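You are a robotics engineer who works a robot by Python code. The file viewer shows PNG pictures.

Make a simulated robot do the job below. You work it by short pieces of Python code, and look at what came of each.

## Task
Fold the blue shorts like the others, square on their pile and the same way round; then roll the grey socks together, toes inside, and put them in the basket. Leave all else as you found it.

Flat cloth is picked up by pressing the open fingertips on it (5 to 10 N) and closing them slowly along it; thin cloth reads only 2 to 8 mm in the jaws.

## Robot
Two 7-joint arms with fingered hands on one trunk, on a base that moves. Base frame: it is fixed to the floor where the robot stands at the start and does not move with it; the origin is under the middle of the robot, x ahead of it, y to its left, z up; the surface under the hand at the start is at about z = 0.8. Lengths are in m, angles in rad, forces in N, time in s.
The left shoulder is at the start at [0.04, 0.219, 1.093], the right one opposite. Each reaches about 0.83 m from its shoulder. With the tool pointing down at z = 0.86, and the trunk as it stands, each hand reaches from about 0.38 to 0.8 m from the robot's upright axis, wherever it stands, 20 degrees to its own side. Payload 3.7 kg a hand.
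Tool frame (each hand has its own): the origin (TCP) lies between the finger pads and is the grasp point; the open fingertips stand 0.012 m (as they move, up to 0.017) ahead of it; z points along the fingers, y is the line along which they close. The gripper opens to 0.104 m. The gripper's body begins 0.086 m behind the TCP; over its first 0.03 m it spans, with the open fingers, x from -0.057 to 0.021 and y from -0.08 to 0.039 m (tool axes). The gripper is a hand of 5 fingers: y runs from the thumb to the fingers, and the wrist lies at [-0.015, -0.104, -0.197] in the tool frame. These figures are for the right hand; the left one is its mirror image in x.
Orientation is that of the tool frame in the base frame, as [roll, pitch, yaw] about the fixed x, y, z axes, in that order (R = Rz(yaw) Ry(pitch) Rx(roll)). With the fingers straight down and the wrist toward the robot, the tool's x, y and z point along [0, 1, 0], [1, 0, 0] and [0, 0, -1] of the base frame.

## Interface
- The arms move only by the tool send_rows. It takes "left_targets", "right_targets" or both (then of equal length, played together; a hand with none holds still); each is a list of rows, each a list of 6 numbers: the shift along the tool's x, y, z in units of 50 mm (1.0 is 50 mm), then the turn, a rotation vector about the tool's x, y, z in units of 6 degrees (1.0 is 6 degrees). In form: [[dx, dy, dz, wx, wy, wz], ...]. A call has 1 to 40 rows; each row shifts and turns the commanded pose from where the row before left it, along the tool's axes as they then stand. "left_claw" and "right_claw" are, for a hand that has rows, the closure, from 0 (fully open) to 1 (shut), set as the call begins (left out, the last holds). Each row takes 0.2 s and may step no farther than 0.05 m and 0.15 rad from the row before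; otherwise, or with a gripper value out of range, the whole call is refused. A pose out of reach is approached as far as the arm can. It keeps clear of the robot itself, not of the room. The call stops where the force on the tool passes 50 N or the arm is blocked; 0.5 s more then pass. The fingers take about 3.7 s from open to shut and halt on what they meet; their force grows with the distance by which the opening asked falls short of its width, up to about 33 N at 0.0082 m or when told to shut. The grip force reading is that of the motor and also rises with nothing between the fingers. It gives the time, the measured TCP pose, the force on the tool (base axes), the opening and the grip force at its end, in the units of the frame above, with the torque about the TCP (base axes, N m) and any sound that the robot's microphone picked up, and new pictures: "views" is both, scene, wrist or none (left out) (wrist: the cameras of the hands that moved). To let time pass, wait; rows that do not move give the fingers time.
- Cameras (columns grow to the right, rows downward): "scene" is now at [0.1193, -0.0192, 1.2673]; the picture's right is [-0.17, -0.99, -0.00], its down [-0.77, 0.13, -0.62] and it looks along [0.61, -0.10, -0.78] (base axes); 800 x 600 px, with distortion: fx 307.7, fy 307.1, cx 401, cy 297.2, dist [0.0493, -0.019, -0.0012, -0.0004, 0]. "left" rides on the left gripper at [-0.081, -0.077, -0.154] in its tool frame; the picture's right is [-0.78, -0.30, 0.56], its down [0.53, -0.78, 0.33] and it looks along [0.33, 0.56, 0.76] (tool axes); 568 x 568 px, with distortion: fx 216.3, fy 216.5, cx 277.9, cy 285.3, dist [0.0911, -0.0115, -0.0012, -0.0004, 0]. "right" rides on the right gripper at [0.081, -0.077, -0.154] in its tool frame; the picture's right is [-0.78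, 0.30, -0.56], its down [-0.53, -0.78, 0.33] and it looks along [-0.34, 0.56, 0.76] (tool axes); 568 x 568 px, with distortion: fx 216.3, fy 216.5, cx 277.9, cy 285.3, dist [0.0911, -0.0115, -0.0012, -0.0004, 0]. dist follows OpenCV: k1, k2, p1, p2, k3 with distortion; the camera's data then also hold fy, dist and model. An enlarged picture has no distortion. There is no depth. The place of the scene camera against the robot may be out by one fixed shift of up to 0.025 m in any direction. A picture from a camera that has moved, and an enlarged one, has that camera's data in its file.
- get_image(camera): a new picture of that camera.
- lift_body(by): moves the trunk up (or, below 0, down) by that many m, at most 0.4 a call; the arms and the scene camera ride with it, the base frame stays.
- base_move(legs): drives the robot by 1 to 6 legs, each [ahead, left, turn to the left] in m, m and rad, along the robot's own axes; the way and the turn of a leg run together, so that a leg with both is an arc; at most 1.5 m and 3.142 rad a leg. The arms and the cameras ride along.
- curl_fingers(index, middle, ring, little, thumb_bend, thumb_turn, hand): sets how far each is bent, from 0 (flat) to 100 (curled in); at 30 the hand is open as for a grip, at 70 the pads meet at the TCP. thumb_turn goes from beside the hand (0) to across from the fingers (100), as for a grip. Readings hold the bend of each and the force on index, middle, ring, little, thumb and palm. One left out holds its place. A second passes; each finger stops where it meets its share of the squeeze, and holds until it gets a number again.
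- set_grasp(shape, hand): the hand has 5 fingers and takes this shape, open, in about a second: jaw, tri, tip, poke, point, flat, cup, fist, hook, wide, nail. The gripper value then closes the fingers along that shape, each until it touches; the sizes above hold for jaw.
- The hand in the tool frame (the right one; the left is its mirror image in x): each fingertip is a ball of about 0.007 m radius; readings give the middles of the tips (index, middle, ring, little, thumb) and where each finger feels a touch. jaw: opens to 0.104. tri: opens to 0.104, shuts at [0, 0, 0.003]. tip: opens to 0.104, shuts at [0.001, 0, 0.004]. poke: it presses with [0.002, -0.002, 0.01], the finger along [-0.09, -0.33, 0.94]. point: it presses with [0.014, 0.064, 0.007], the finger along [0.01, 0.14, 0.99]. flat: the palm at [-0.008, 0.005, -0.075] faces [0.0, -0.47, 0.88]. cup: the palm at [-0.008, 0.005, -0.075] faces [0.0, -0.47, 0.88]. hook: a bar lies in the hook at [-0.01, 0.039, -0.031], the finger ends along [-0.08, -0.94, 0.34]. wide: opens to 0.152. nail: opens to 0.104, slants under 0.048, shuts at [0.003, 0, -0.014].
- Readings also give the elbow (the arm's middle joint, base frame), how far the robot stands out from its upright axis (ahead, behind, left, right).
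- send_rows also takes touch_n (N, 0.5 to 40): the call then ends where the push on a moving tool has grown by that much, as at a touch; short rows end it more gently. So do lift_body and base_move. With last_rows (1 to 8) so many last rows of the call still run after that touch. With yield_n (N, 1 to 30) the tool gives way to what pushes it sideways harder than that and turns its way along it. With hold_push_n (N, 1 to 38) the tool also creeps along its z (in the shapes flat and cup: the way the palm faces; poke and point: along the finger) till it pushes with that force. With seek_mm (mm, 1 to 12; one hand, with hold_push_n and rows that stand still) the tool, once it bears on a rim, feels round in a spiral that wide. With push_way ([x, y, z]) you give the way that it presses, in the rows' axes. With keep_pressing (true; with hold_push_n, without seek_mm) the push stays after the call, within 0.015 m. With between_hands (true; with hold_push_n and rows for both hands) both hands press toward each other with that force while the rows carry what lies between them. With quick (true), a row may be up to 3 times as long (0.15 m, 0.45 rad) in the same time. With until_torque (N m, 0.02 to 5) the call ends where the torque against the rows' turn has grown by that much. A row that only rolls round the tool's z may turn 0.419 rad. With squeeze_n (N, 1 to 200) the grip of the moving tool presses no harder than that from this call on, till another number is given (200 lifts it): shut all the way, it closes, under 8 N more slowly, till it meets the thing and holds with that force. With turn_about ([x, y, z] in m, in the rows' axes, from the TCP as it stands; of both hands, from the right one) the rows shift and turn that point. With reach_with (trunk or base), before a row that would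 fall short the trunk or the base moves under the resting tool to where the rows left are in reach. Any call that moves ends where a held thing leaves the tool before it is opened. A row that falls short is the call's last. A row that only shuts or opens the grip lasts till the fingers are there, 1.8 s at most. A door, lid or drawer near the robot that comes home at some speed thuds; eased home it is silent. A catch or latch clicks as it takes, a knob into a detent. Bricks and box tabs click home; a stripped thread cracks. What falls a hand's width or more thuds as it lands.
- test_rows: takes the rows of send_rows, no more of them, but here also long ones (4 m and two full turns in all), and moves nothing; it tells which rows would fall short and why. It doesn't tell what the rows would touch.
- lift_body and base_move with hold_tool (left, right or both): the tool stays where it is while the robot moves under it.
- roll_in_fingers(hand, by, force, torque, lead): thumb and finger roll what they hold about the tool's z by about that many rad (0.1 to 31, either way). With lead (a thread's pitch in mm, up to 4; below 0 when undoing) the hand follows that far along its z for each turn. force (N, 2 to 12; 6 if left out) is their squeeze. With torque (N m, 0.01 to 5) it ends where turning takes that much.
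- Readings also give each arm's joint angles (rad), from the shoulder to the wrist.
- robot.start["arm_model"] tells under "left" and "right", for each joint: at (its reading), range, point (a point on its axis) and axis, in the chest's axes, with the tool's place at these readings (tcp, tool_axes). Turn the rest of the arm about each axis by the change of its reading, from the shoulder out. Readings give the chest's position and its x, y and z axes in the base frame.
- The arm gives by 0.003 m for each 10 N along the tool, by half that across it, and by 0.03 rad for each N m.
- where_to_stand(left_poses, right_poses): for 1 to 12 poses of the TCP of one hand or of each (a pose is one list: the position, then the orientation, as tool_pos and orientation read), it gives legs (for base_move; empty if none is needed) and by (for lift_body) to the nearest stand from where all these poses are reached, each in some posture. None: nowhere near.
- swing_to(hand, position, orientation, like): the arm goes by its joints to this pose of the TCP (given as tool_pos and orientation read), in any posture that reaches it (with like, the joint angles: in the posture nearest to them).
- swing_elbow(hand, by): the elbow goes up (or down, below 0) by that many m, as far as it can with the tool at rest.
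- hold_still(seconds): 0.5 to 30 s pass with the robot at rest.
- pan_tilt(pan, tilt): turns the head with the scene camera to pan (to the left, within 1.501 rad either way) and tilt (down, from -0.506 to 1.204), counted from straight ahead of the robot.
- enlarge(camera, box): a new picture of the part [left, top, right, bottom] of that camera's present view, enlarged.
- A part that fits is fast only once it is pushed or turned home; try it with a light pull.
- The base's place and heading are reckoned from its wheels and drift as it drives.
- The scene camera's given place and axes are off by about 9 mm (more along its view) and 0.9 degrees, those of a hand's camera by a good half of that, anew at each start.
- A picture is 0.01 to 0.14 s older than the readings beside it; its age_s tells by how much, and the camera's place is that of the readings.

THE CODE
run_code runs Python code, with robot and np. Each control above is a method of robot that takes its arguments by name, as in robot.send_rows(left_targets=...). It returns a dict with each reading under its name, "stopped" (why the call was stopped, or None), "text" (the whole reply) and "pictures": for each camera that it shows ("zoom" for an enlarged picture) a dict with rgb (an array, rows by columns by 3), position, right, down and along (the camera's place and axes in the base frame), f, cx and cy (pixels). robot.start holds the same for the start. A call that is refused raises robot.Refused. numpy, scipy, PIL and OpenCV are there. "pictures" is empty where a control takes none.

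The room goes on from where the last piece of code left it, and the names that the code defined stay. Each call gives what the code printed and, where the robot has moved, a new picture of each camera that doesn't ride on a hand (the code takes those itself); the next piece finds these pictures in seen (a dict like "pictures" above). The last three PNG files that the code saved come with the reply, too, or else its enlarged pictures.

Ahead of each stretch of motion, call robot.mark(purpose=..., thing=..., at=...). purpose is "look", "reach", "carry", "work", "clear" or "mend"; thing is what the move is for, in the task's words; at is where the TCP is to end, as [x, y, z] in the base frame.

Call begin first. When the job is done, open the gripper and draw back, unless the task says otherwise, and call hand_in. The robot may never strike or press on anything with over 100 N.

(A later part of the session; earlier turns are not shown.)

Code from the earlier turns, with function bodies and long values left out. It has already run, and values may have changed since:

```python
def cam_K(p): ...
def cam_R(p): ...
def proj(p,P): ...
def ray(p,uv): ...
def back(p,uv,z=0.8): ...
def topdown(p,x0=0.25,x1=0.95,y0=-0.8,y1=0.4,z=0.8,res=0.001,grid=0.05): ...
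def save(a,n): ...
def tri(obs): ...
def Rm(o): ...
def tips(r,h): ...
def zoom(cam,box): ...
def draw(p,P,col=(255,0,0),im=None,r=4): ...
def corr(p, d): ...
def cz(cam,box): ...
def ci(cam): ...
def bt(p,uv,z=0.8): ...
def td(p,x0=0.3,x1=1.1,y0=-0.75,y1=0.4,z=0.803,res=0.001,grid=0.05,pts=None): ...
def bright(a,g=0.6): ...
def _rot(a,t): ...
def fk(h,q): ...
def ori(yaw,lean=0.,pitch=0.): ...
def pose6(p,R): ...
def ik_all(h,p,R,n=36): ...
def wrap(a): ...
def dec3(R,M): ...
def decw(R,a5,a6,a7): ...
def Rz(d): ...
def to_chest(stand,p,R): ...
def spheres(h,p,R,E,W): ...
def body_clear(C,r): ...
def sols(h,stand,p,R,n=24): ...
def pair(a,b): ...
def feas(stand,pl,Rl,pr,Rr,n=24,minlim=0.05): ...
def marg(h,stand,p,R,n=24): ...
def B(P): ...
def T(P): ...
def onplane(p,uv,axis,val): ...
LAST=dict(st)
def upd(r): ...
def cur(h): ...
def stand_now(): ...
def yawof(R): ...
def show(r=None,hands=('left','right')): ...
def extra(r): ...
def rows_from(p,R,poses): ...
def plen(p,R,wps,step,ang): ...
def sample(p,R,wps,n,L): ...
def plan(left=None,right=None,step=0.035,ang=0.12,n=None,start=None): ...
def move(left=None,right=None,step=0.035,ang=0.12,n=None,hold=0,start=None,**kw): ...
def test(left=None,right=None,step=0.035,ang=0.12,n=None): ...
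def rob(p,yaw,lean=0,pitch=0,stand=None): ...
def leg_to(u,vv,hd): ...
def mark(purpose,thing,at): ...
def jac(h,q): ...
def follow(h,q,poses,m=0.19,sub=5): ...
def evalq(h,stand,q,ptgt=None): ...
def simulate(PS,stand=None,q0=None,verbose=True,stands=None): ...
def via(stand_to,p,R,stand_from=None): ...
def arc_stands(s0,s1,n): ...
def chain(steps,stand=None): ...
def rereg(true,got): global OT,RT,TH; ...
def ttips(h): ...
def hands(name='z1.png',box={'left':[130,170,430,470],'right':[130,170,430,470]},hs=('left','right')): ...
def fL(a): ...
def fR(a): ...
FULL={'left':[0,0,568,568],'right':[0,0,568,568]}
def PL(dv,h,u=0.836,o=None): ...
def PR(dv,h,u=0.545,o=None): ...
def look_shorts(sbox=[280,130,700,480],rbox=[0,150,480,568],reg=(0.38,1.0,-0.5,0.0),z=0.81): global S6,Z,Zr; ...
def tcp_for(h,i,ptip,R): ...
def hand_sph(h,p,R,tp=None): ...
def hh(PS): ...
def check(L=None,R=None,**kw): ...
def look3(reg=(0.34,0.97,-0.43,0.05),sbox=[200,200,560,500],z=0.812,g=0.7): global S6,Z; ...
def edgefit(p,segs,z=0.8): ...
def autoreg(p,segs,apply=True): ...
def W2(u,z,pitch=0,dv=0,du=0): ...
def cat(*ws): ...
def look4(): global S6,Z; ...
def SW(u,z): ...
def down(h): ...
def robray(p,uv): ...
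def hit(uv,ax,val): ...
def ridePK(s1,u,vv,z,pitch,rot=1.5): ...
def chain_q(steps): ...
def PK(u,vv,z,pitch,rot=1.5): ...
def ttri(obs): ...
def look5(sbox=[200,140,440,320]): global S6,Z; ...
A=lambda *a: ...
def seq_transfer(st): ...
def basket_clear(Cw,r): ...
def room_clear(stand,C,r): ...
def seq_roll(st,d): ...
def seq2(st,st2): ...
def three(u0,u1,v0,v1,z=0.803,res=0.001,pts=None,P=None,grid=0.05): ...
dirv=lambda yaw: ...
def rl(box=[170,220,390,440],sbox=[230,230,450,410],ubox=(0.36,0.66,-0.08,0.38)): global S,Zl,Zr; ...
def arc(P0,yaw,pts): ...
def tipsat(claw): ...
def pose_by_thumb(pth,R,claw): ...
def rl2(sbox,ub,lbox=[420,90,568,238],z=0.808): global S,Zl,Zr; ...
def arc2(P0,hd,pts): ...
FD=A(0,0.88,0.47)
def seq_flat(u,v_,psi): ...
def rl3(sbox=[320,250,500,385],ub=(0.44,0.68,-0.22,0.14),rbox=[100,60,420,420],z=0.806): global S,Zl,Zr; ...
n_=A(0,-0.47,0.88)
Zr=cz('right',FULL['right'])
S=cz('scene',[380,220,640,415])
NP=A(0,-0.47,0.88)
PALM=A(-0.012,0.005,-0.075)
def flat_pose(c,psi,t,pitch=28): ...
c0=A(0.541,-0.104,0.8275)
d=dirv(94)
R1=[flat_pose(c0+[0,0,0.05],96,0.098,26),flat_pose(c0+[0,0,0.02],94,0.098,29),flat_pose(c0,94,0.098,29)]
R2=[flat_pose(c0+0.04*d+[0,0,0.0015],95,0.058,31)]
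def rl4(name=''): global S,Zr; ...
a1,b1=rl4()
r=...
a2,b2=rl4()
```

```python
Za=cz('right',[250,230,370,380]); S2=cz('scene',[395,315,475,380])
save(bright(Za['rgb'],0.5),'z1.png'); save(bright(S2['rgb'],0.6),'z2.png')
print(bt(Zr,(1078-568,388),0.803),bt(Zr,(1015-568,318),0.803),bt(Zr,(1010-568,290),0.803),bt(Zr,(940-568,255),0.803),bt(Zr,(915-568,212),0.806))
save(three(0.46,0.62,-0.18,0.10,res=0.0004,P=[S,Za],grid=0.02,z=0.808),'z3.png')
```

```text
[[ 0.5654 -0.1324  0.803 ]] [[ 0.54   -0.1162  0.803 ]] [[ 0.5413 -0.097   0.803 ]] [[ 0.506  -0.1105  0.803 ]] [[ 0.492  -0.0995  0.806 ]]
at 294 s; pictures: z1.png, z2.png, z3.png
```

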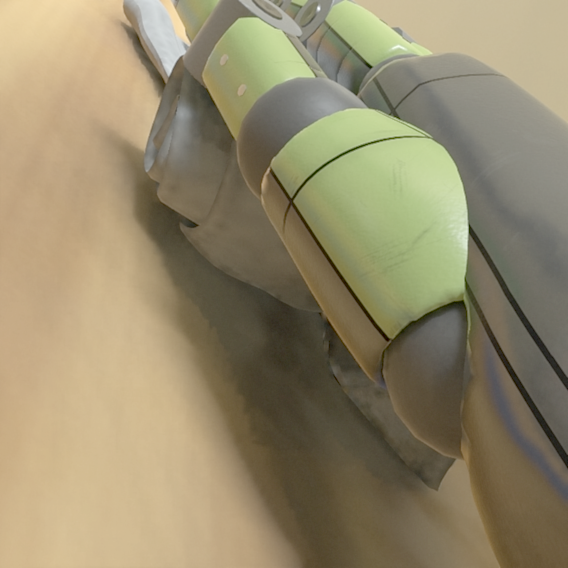

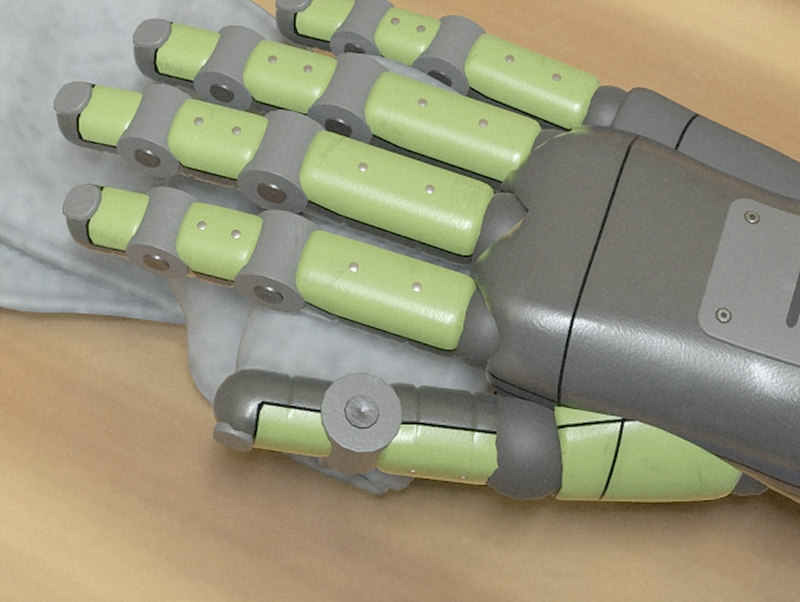

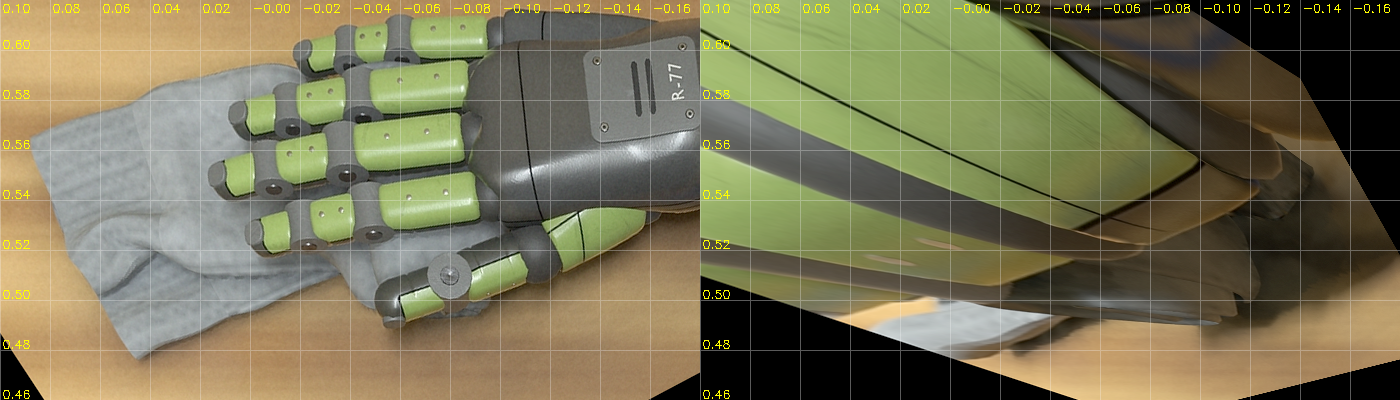

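```python
R2=[flat_pose(c0+0.072*dirv(95)+[0,0,0.0005],98,0.022,33)]
check(None,R2,step=0.012)
p,R=R2[-1]; print('wrist',(p+R@A(-0.015,-0.104,-0.197)).round(3),'cam',(p+R@A(0.081,-0.077,-0.154)).round(3),'tips z',[(p+R@A(*t))[2].round(3) for t in LAST['right_fingertips']])
r=move(None,R2,step=0.012); show(r,('right',))
a1,b1=rl4()
if not r['stopped']:
    p,R=cur('right')
    R3=[(p+[0,0,0.016],R),flat_pose(A(0.536,-0.06,0.858),99,0.04,29),flat_pose(A(0.536,-0.05,0.86),100,0.098,27)]
    r=move(None,R3,step=0.02); show(r,('right',))
a2,b2=rl4()
save(np.hstack([a1,a2]),'z1.png'); save(np.hstack([b1,b2]),'z2.png')
save(three(0.46,0.62,-0.18,0.10,res=0.0004,P=[S,Zr],grid=0.02,z=0.815),'z3.png')
```

```text
sim left  room 0.050 body 0.167 lim 0.72 err 0.000 E [0.001 0.24  0.98 ] q [ 0.23  0.74 -0.26  2.11  0.7  -1.29  0.12]
  sim right room 0.008 body 0.140 lim 0.53 err 0.000 E [ 0.468 -0.464  0.986] q [ 0.43  0.72 -1.05  1.53  2.28 -0.42 -1.65]
  sim pair 0.274
  hands min 0.195 end 0.195 rows 6
wrist [ 0.563 -0.21   0.872] cam [ 0.461 -0.178  0.85 ] tips z [np.float64(0.836), np.float64(0.837), np.float64(0.836), np.float64(0.835), np.float64(0.833)]
stopped: None t 298.9
right p [ 0.5214 -0.0192  0.7627] yaw 98 z [-0.08  0.53 -0.84] F [-0.  -1.7  0.5] w 0.0961 gf 0.1 ff [0.1, 0.0, 0.0, 0.0, 0.0, 0.0] 
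    elbow [ 0.472 -0.466  0.984] q [0.431, 0.714, -1.059, 1.545, 2.227, -0.401, -1.607]
stand [ 0.126 -0.187 30.831  1.208]
stopped: None t 300.9
right p [ 0.5362 -0.1202  0.8032] yaw 100 z [-0.08  0.45 -0.89] F [ 0.2 -1.  -0.4] w 0.0961 gf 0.0 ff [0.0, 0.1, 0.1, 0.1, 0.0, 0.0] 
    elbow [ 0.481 -0.545  1.054] q [0.424, 1.045, -1.052, 1.773, 2.276, -0.463, -1.546]
stand [ 0.126 -0.187 30.831  1.208]
at 301 s; pictures: scene, z1.png, z2.png, z3.png
```

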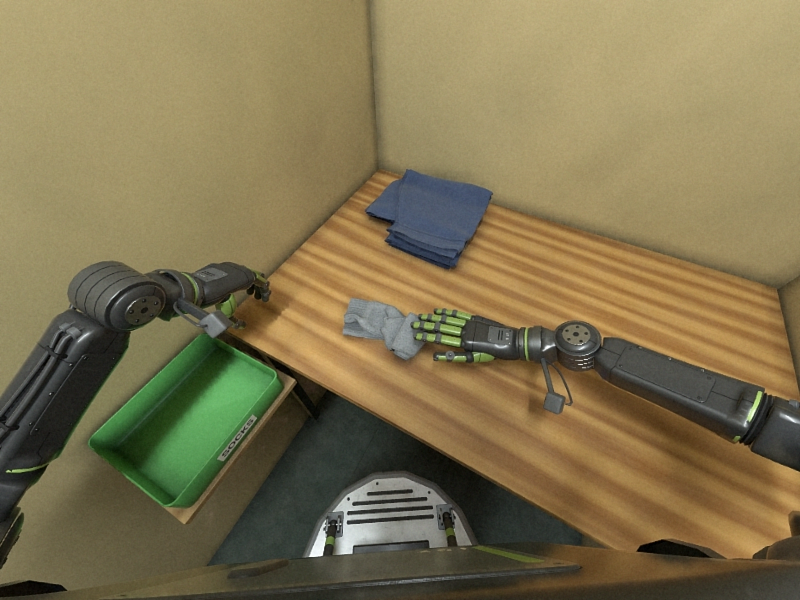

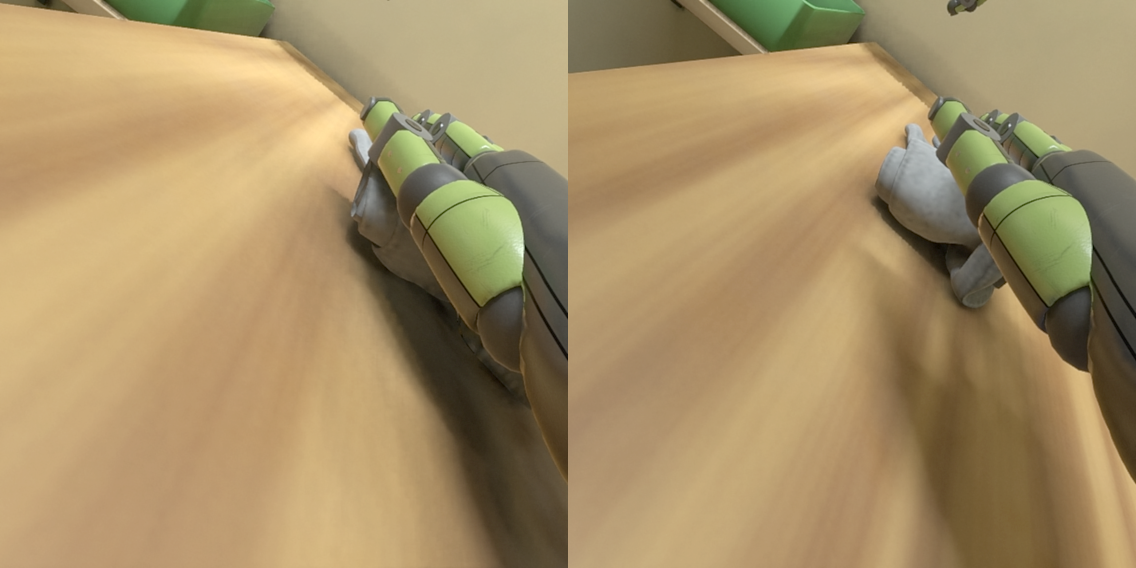

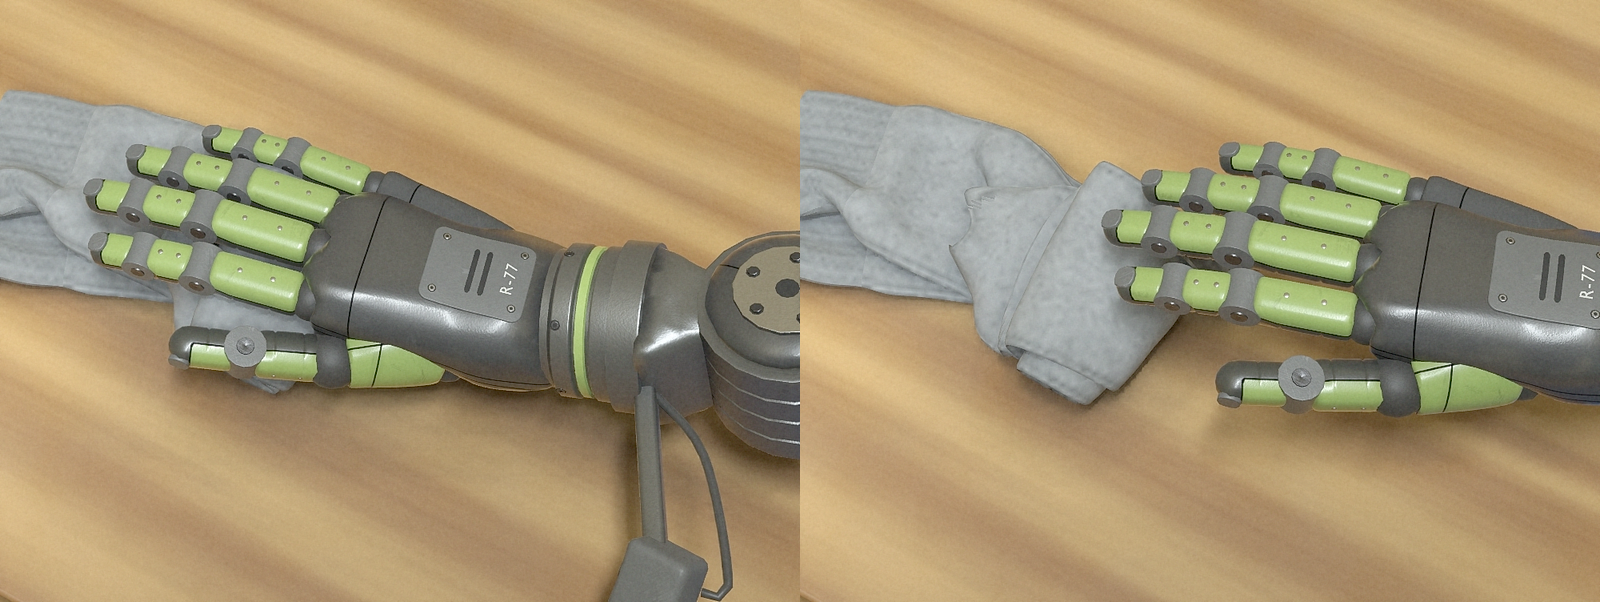

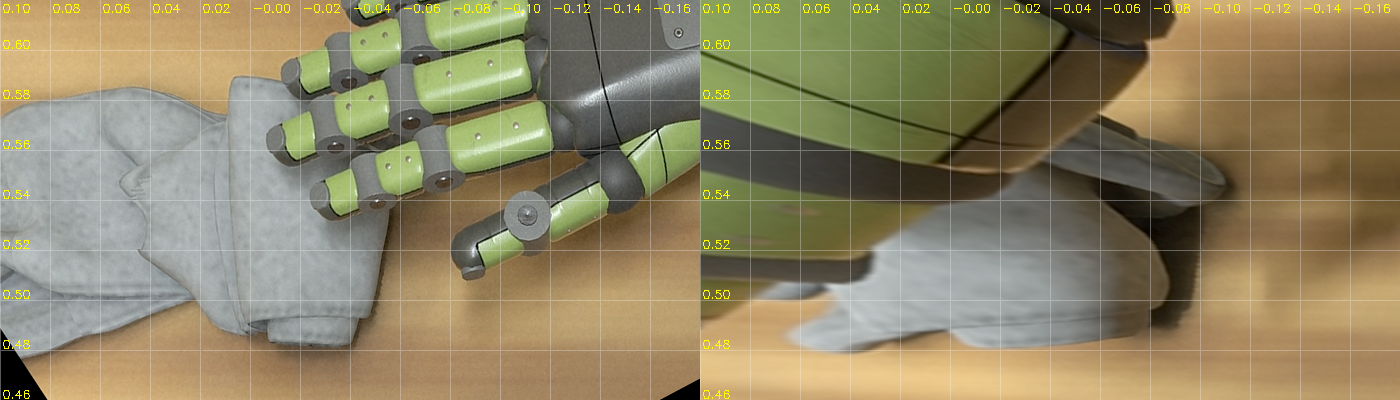

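```python
R1=[(A(0.538,-0.085,0.86),ori(95,0,24)),(A(0.537,-0.06,0.885),ori(92,0,20))]
check(None,R1,step=0.03)
mark('reach','grey socks',A(0.537,-0.05,0.818))
r=move(None,R1,step=0.03)
r=upd(robot.set_grasp(shape='jaw',hand='right')); show(r,('right',)); print(ttips('right').round(3))
Zr=cz('right',[130,200,370,440]); S=cz('scene',[330,280,460,380])
save(bright(Zr['rgb'],0.7),'z1.png'); save(bright(S['rgb'],0.7),'z2.png')
save(three(0.45,0.62,-0.13,0.17,res=0.0004,P=[S,Zr],grid=0.02,z=0.815),'z3.png')
```

```text
sim left  room 0.050 body 0.167 lim 0.72 err 0.000 E [0.001 0.24  0.98 ] q [ 0.23  0.74 -0.26  2.11  0.7  -1.29  0.12]
  sim right room 0.088 body 0.148 lim 0.67 err 0.000 E [ 0.536 -0.504  1.122] q [ 1.04  1.05 -1.54  2.02  1.28 -0.31 -0.16]
  sim pair 0.270
  hands min 0.210 end 0.210 rows 4
stopped: None t 303.1
right p [ 0.5372 -0.0595  0.8855] yaw 92 z [-0.01  0.35 -0.94] F [ 0.5 -1.   0.2] w 0.0977 gf 0.0 ff [0.0, 0.1, 0.1, 0.0, 0.0, 0.0] 
    elbow [ 0.541 -0.507  1.119] q [1.033, 1.042, -1.539, 2.032, 1.194, -0.314, -0.082]
stand [ 0.126 -0.187 30.831  1.209]
[[ 0.529 -0.003  0.904]
 [ 0.546 -0.     0.903]
 [ 0.563  0.001  0.908]
 [ 0.579 -0.01   0.925]
 [ 0.531 -0.109  0.864]]
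at 303 s; pictures: scene, z1.png, z2.png, z3.png
```

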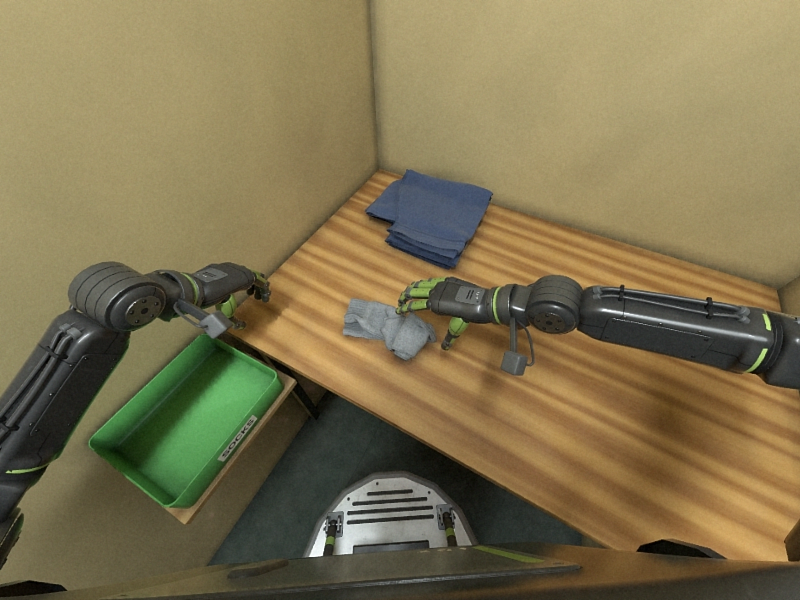

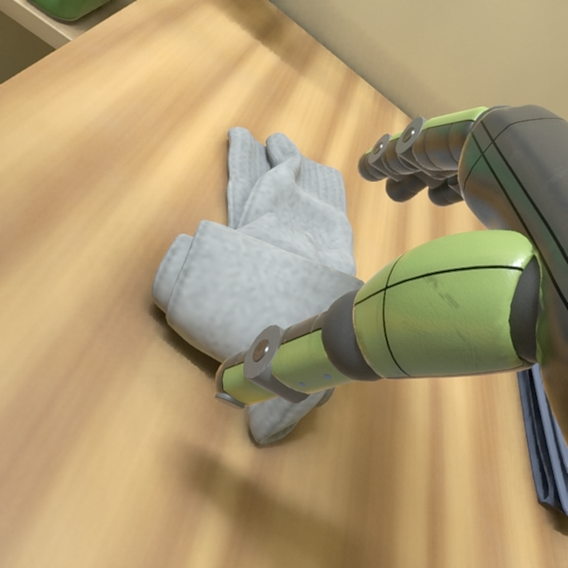

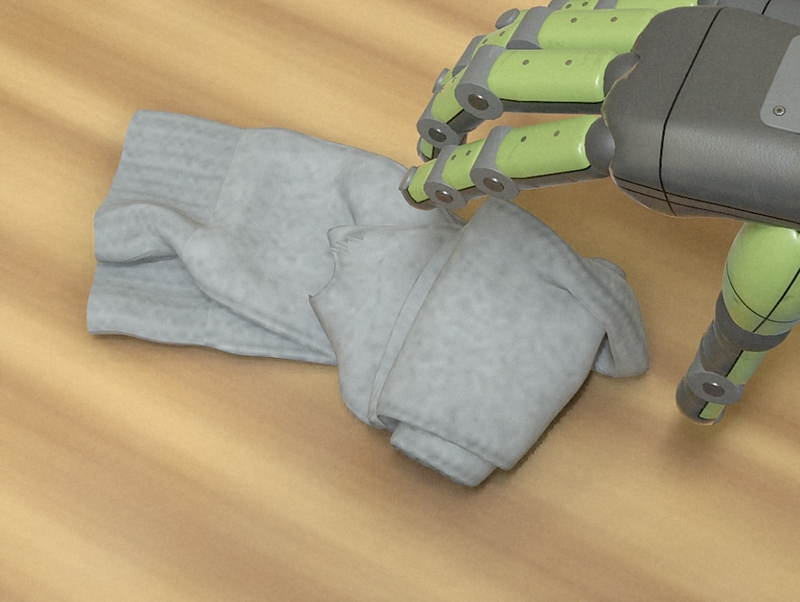

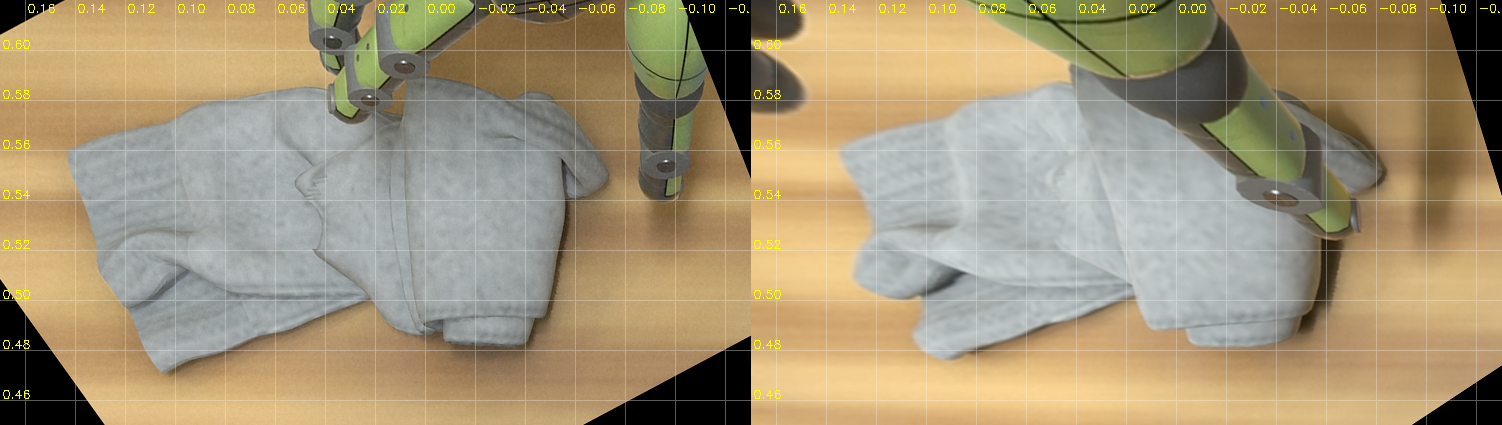

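```python
Rs=ori(90,0,24); g=pose_by_thumb((0.535,-0.078,0.809),Rs,0.59)
R1=[(g[0]+[0,-0.003,0.04],ori(91,0,22)),(g[0]+[0,0,0.012],Rs),g]
check(None,R1,step=0.012)
r=move(None,R1,n=11,right_claw=0.59); print(r['stopped'],ttips('right').round(4))
Rs2=ori(90,0,12); g2=pose_by_thumb((0.535,-0.078,0.8058),Rs2,0.59)
mark('work','grey socks',g2[0]+[0,0.02,0])
r=move(None,[g2],n=4,hold_push_n=5); show(r,('right',)); print(ttips('right').round(4))
def rl5(sbox=[330,280,460,380],ub=(0.45,0.62,-0.13,0.17),rbox=[130,200,370,440],z=0.815):
    global Zr,S
    Zr=cz('right',rbox); S=cz('scene',sbox)
    save(bright(Zr['rgb'],0.7),'z1.png'); save(bright(S['rgb'],0.7),'z2.png')
    save(three(*ub,res=0.0004,P=[S,Zr],grid=0.02,z=z,pts=ttips('right')),'z3.png')
rl5()
```

```text
sim left  room 0.050 body 0.167 lim 0.72 err 0.000 E [0.001 0.24  0.981] q [ 0.23  0.74 -0.26  2.11  0.7  -1.28  0.12]
  sim right room 0.090 body 0.145 lim 0.98 err 0.000 E [ 0.529 -0.492  1.089] q [ 0.9   0.98 -1.59  1.87  1.15 -0.09 -0.14]
  sim pair 0.271
  hands min 0.238 end 0.247 rows 6
None [[ 0.5285 -0.0263  0.8313]
 [ 0.5459 -0.0247  0.8324]
 [ 0.5624 -0.0266  0.8341]
 [ 0.5762 -0.0305  0.847 ]
 [ 0.5339 -0.0786  0.8097]]
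stopped: None t 307.2
right p [ 0.5351 -0.0493  0.8185] yaw 90 z [-0.    0.21 -0.98] F [ 0.3 -1.7  5. ] w 0.0422 gf 0.0 ff [0.1, 0.0, 0.0, 0.0, 0.1, 0.1] 
    elbow [ 0.539 -0.474  1.076] q [0.888, 0.894, -1.468, 1.899, 0.991, -0.449, 0.04]
stand [ 0.126 -0.187 30.831  1.209]
[[ 0.5288 -0.0219  0.8203]
 [ 0.5468 -0.0213  0.821 ]
 [ 0.563  -0.0209  0.8232]
 [ 0.5768 -0.0221  0.8366]
 [ 0.5354 -0.0775  0.8091]]
at 307 s; pictures: scene, z1.png, z2.png, z3.png
```

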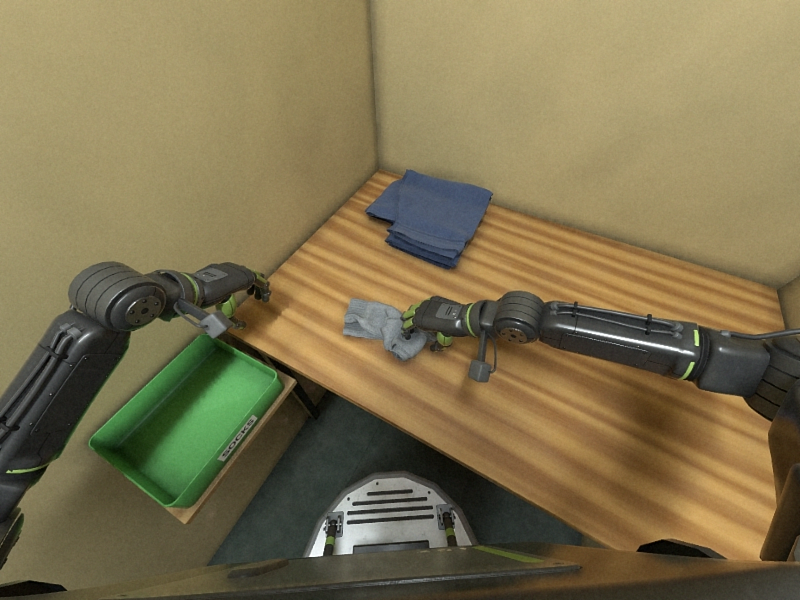

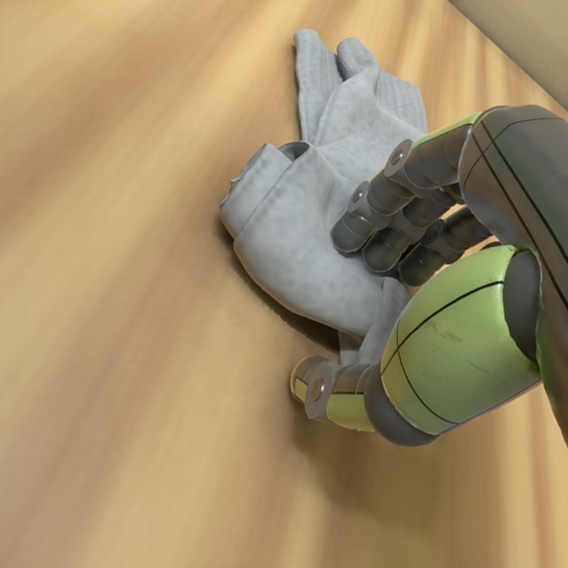

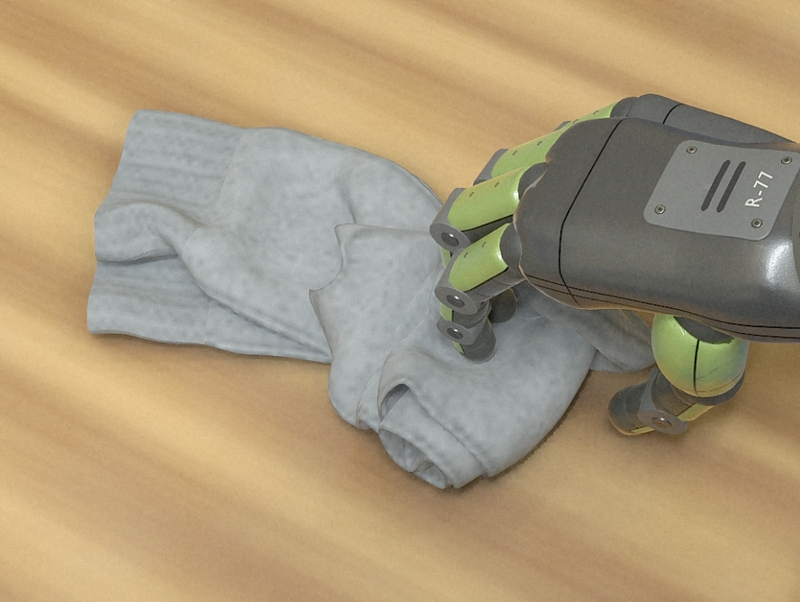

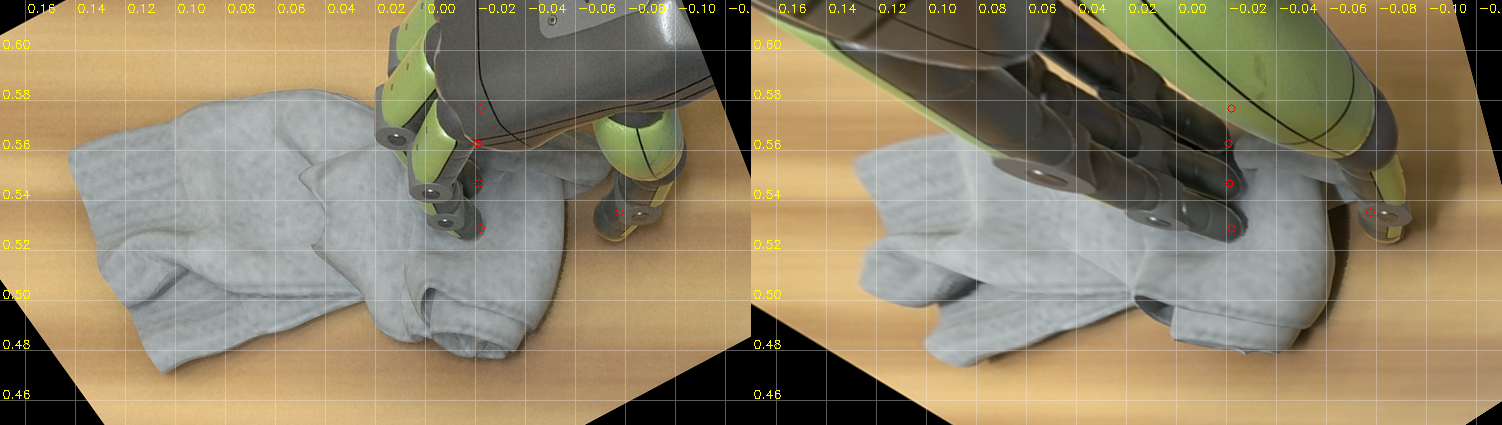

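```python
F0=A(0.535,-0.0215,0.8205)
def pose_by_finger(F,R,y): return (F-R@A(0,y,0.0036),R)
R1=[pose_by_finger(F0,ori(90,0,p),y) for p,y in [(16.5,0.0245),(21,0.019),(27,0.013),(30,0.009)]]
for p,R in R1: print(p.round(4),'thumb',(p+R@A(0,-0.018,0.003)).round(4))
check(None,R1,n=7)
r=move(None,R1,n=7,hold=2,right_claw=1.0,squeeze_n=12); show(r,('right',)); print(ttips('right').round(4))
rl5()
```

```text
[ 0.535 -0.046  0.817] thumb [ 0.535  -0.0624  0.809 ]
[ 0.535  -0.0405  0.8171] thumb [ 0.535  -0.0563  0.8078]
[ 0.535  -0.0347  0.8178] thumb [ 0.535  -0.0494  0.807 ]
[ 0.535  -0.0311  0.8191] thumb [ 0.535  -0.0452  0.8075]
  sim left  room 0.050 body 0.167 lim 0.72 err 0.000 E [0.001 0.24  0.981] q [ 0.23  0.74 -0.26  2.11  0.7  -1.28  0.12]
  sim right room 0.072 body 0.149 lim 0.88 err 0.000 E [ 0.536 -0.474  1.085] q [ 0.94  0.92 -1.69  1.79  1.13  0.09 -0.12]
  sim pair 0.273
  hands min 0.250 end 0.250 rows 7
stopped: None t 309.5
right p [ 0.5359 -0.0323  0.8194] yaw 90 z [ 0.    0.5  -0.87] F [ 0.6 -2.4  5.5] w 0.0 gf 11.9 ff [0.0, 0.1, 0.0, 0.0, 0.1, 0.0] 
    elbow [ 0.532 -0.484  1.071] q [0.845, 0.916, -1.571, 1.813, 1.028, 0.023, -0.068]
stand [ 0.126 -0.187 30.831  1.209]
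[[ 0.5298 -0.024   0.8189]
 [ 0.5467 -0.0248  0.819 ]
 [ 0.564  -0.0315  0.8191]
 [ 0.5785 -0.0365  0.831 ]
 [ 0.5367 -0.042   0.8098]]
at 310 s; pictures: scene, z1.png, z2.png, z3.png
```

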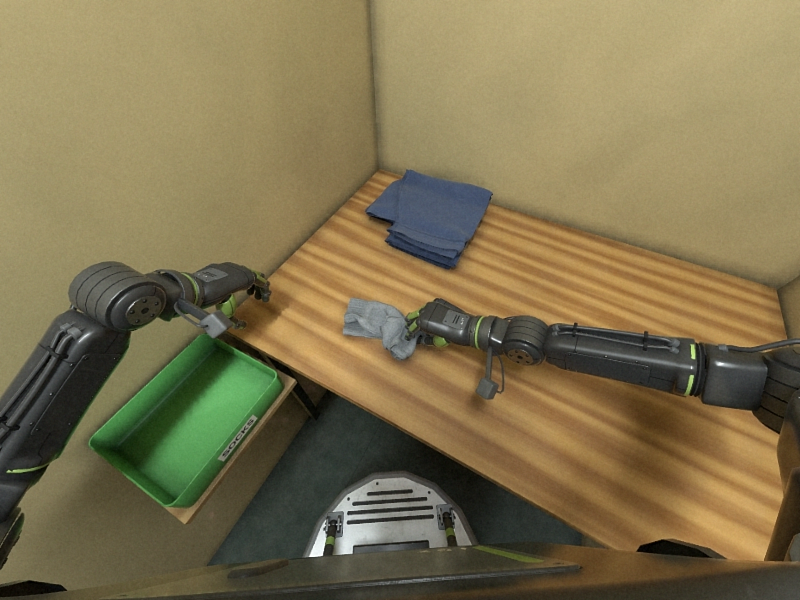

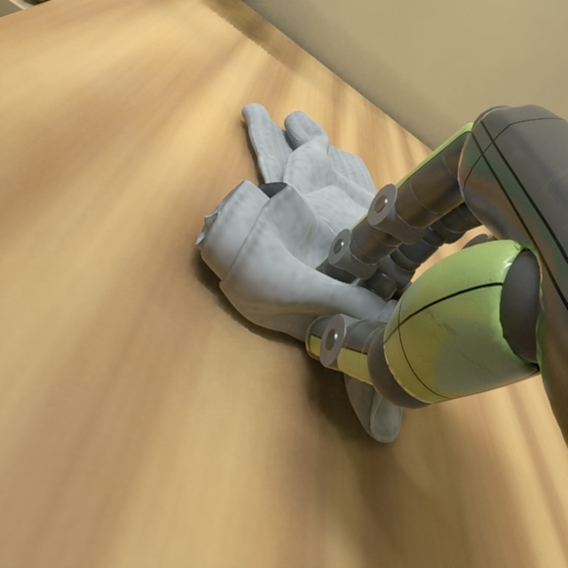

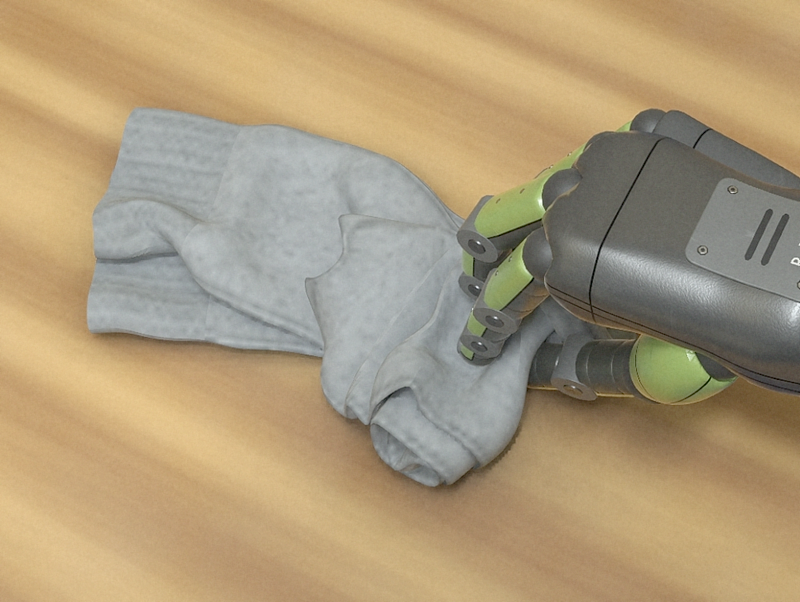

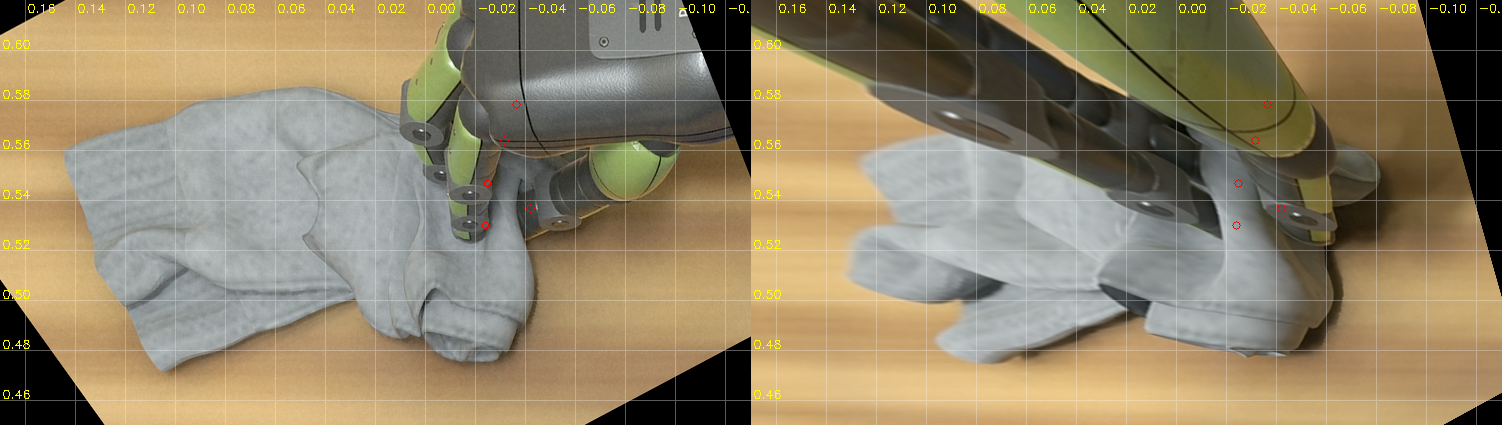

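```python
P0,_=cur('right')
R1=arc2(P0,97,[(0.010,0.022,92,20),(0.030,0.038,95,4),(0.055,0.036,99,-12),(0.074,0.020,102,-24)])
check(None,R1,step=0.012,ang=0.11)
mark('work','grey socks',R1[-1][0])
r=move(None,R1,step=0.012,ang=0.11); show(r,('right',)); print(ttips('right').round(4))
rl5()
```

```text
sim left  room 0.050 body 0.167 lim 0.72 err 0.000 E [0.001 0.24  0.981] q [ 0.23  0.74 -0.26  2.11  0.7  -1.28  0.11]
  sim right room 0.094 body 0.126 lim 0.67 err 0.000 E [ 0.563 -0.253  1.139] q [ 1.35  0.27 -1.73  1.39  1.41 -1.09 -0.08]
  sim pair 0.133
  hands min 0.130 end 0.130 rows 10
stopped: None t 312.0
right p [0.5259 0.0419 0.8367] yaw 102 z [ 0.08 -0.4  -0.91] F [-0.3 -0.5  1.8] w 0.0 gf 11.9 ff [0.1, 0.0, 0.1, 0.0, 0.0, 0.0] 
    elbow [ 0.564 -0.259  1.119] q [1.281, 0.258, -1.637, 1.395, 1.34, -1.162, -0.079]
stand [ 0.126 -0.187 30.831  1.209]
[[0.5185 0.0438 0.8304]
 [0.5355 0.0481 0.8303]
 [0.5533 0.0477 0.8355]
 [0.5662 0.0573 0.8464]
 [0.5289 0.0286 0.838 ]]
at 312 s; pictures: scene, z1.png, z2.png, z3.png
```

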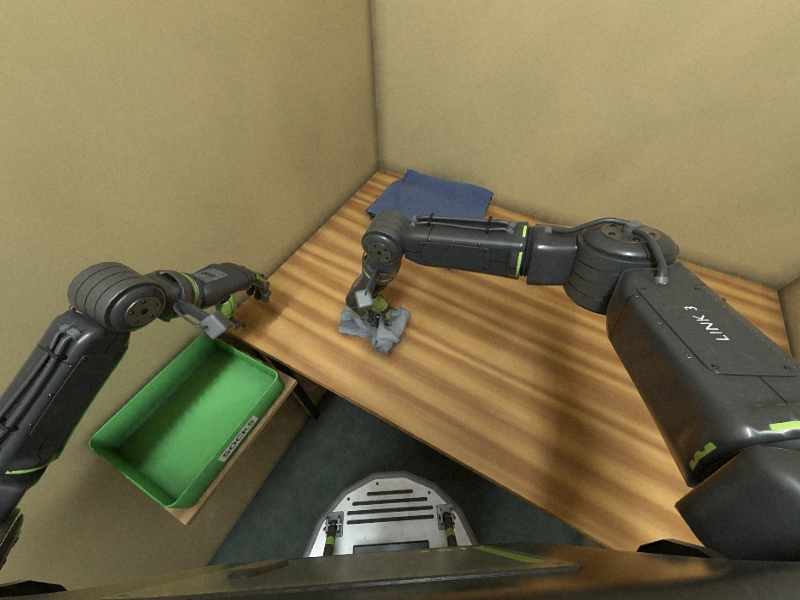

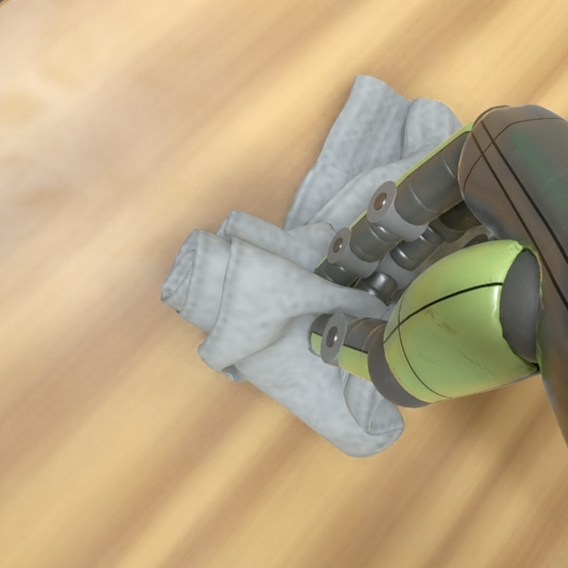

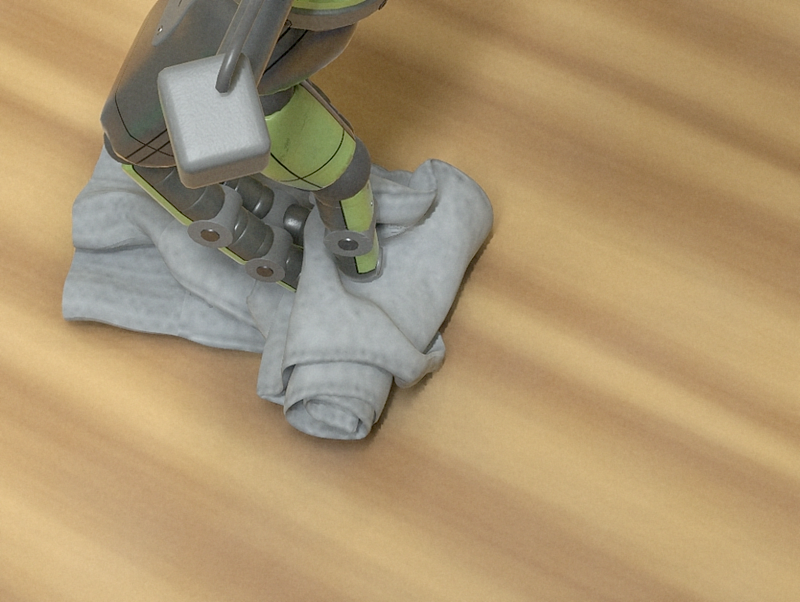

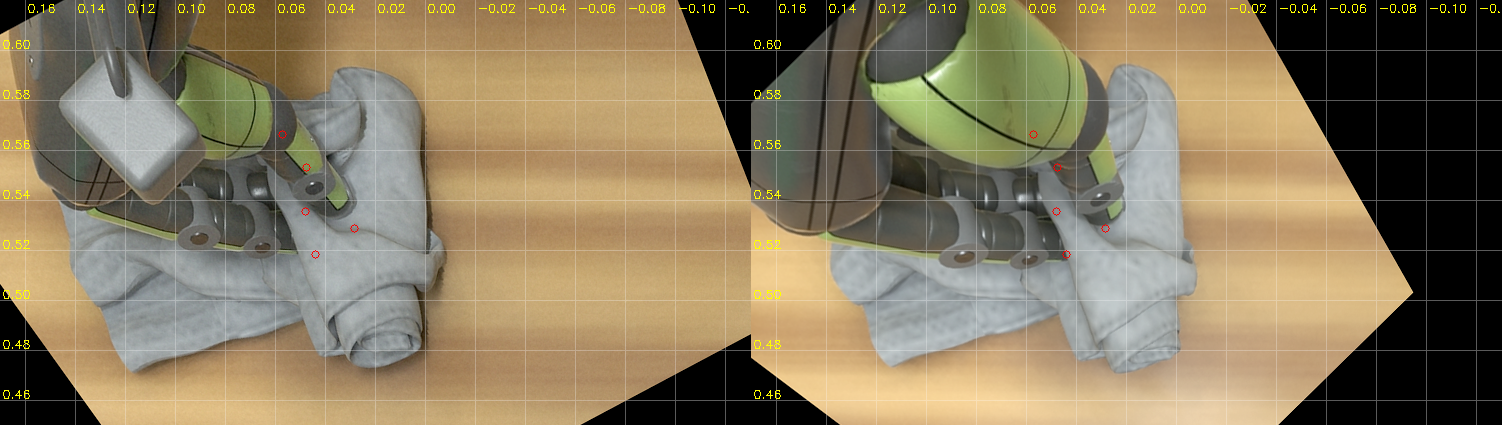

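```python
P1,_=cur('right')
R1=[(P1+0.008*dirv(102)+[0,0,0.005],ori(103,0,-25)),(P1+0.022*dirv(102)+[0,0,0.003],ori(104,0,-24)),(P1+0.026*dirv(102)+[0,0,-0.002],ori(104,0,-20))]
r=move(None,R1,n=4); P2,_=cur('right'); print(P2,LAST['right_force'])
rl5(); a=bright(S['rgb'],0.7)
R1=[(P2+0.005*dirv(103)+[0,0,0.0],ori(104,0,-10)),(P2+0.014*dirv(103)+[0,0,0.001],ori(104,0,3))]
r=move(None,R1,n=6,right_claw=0.70); show(r,('right',)); print(ttips('right').round(4))
rl5(); save(np.hstack([a,bright(S['rgb'],0.7)]),'z2.png')
```

```text
[0.5207 0.0671 0.8354] [-0.3, -0.8, 1.9]
stopped: None t 318.0
right p [0.5172 0.0812 0.837 ] yaw 104 z [-0.01  0.05 -1.  ] F [ 0.5 -1.5  2.8] w 0.0315 gf 0.0 ff [0.1, 0.1, 0.1, 0.0, 0.0, 0.0] 
    elbow [ 0.563 -0.317  1.081] q [1.124, 0.426, -1.52, 1.522, 1.325, -0.73, -0.244]
stand [ 0.126 -0.187 30.831  1.208]
[[0.5066 0.102  0.8341]
 [0.5225 0.1061 0.834 ]
 [0.5387 0.1098 0.8384]
 [0.5528 0.1151 0.8508]
 [0.5243 0.0552 0.8319]]
at 318 s; pictures: scene, z1.png, z3.png, z2.png
```

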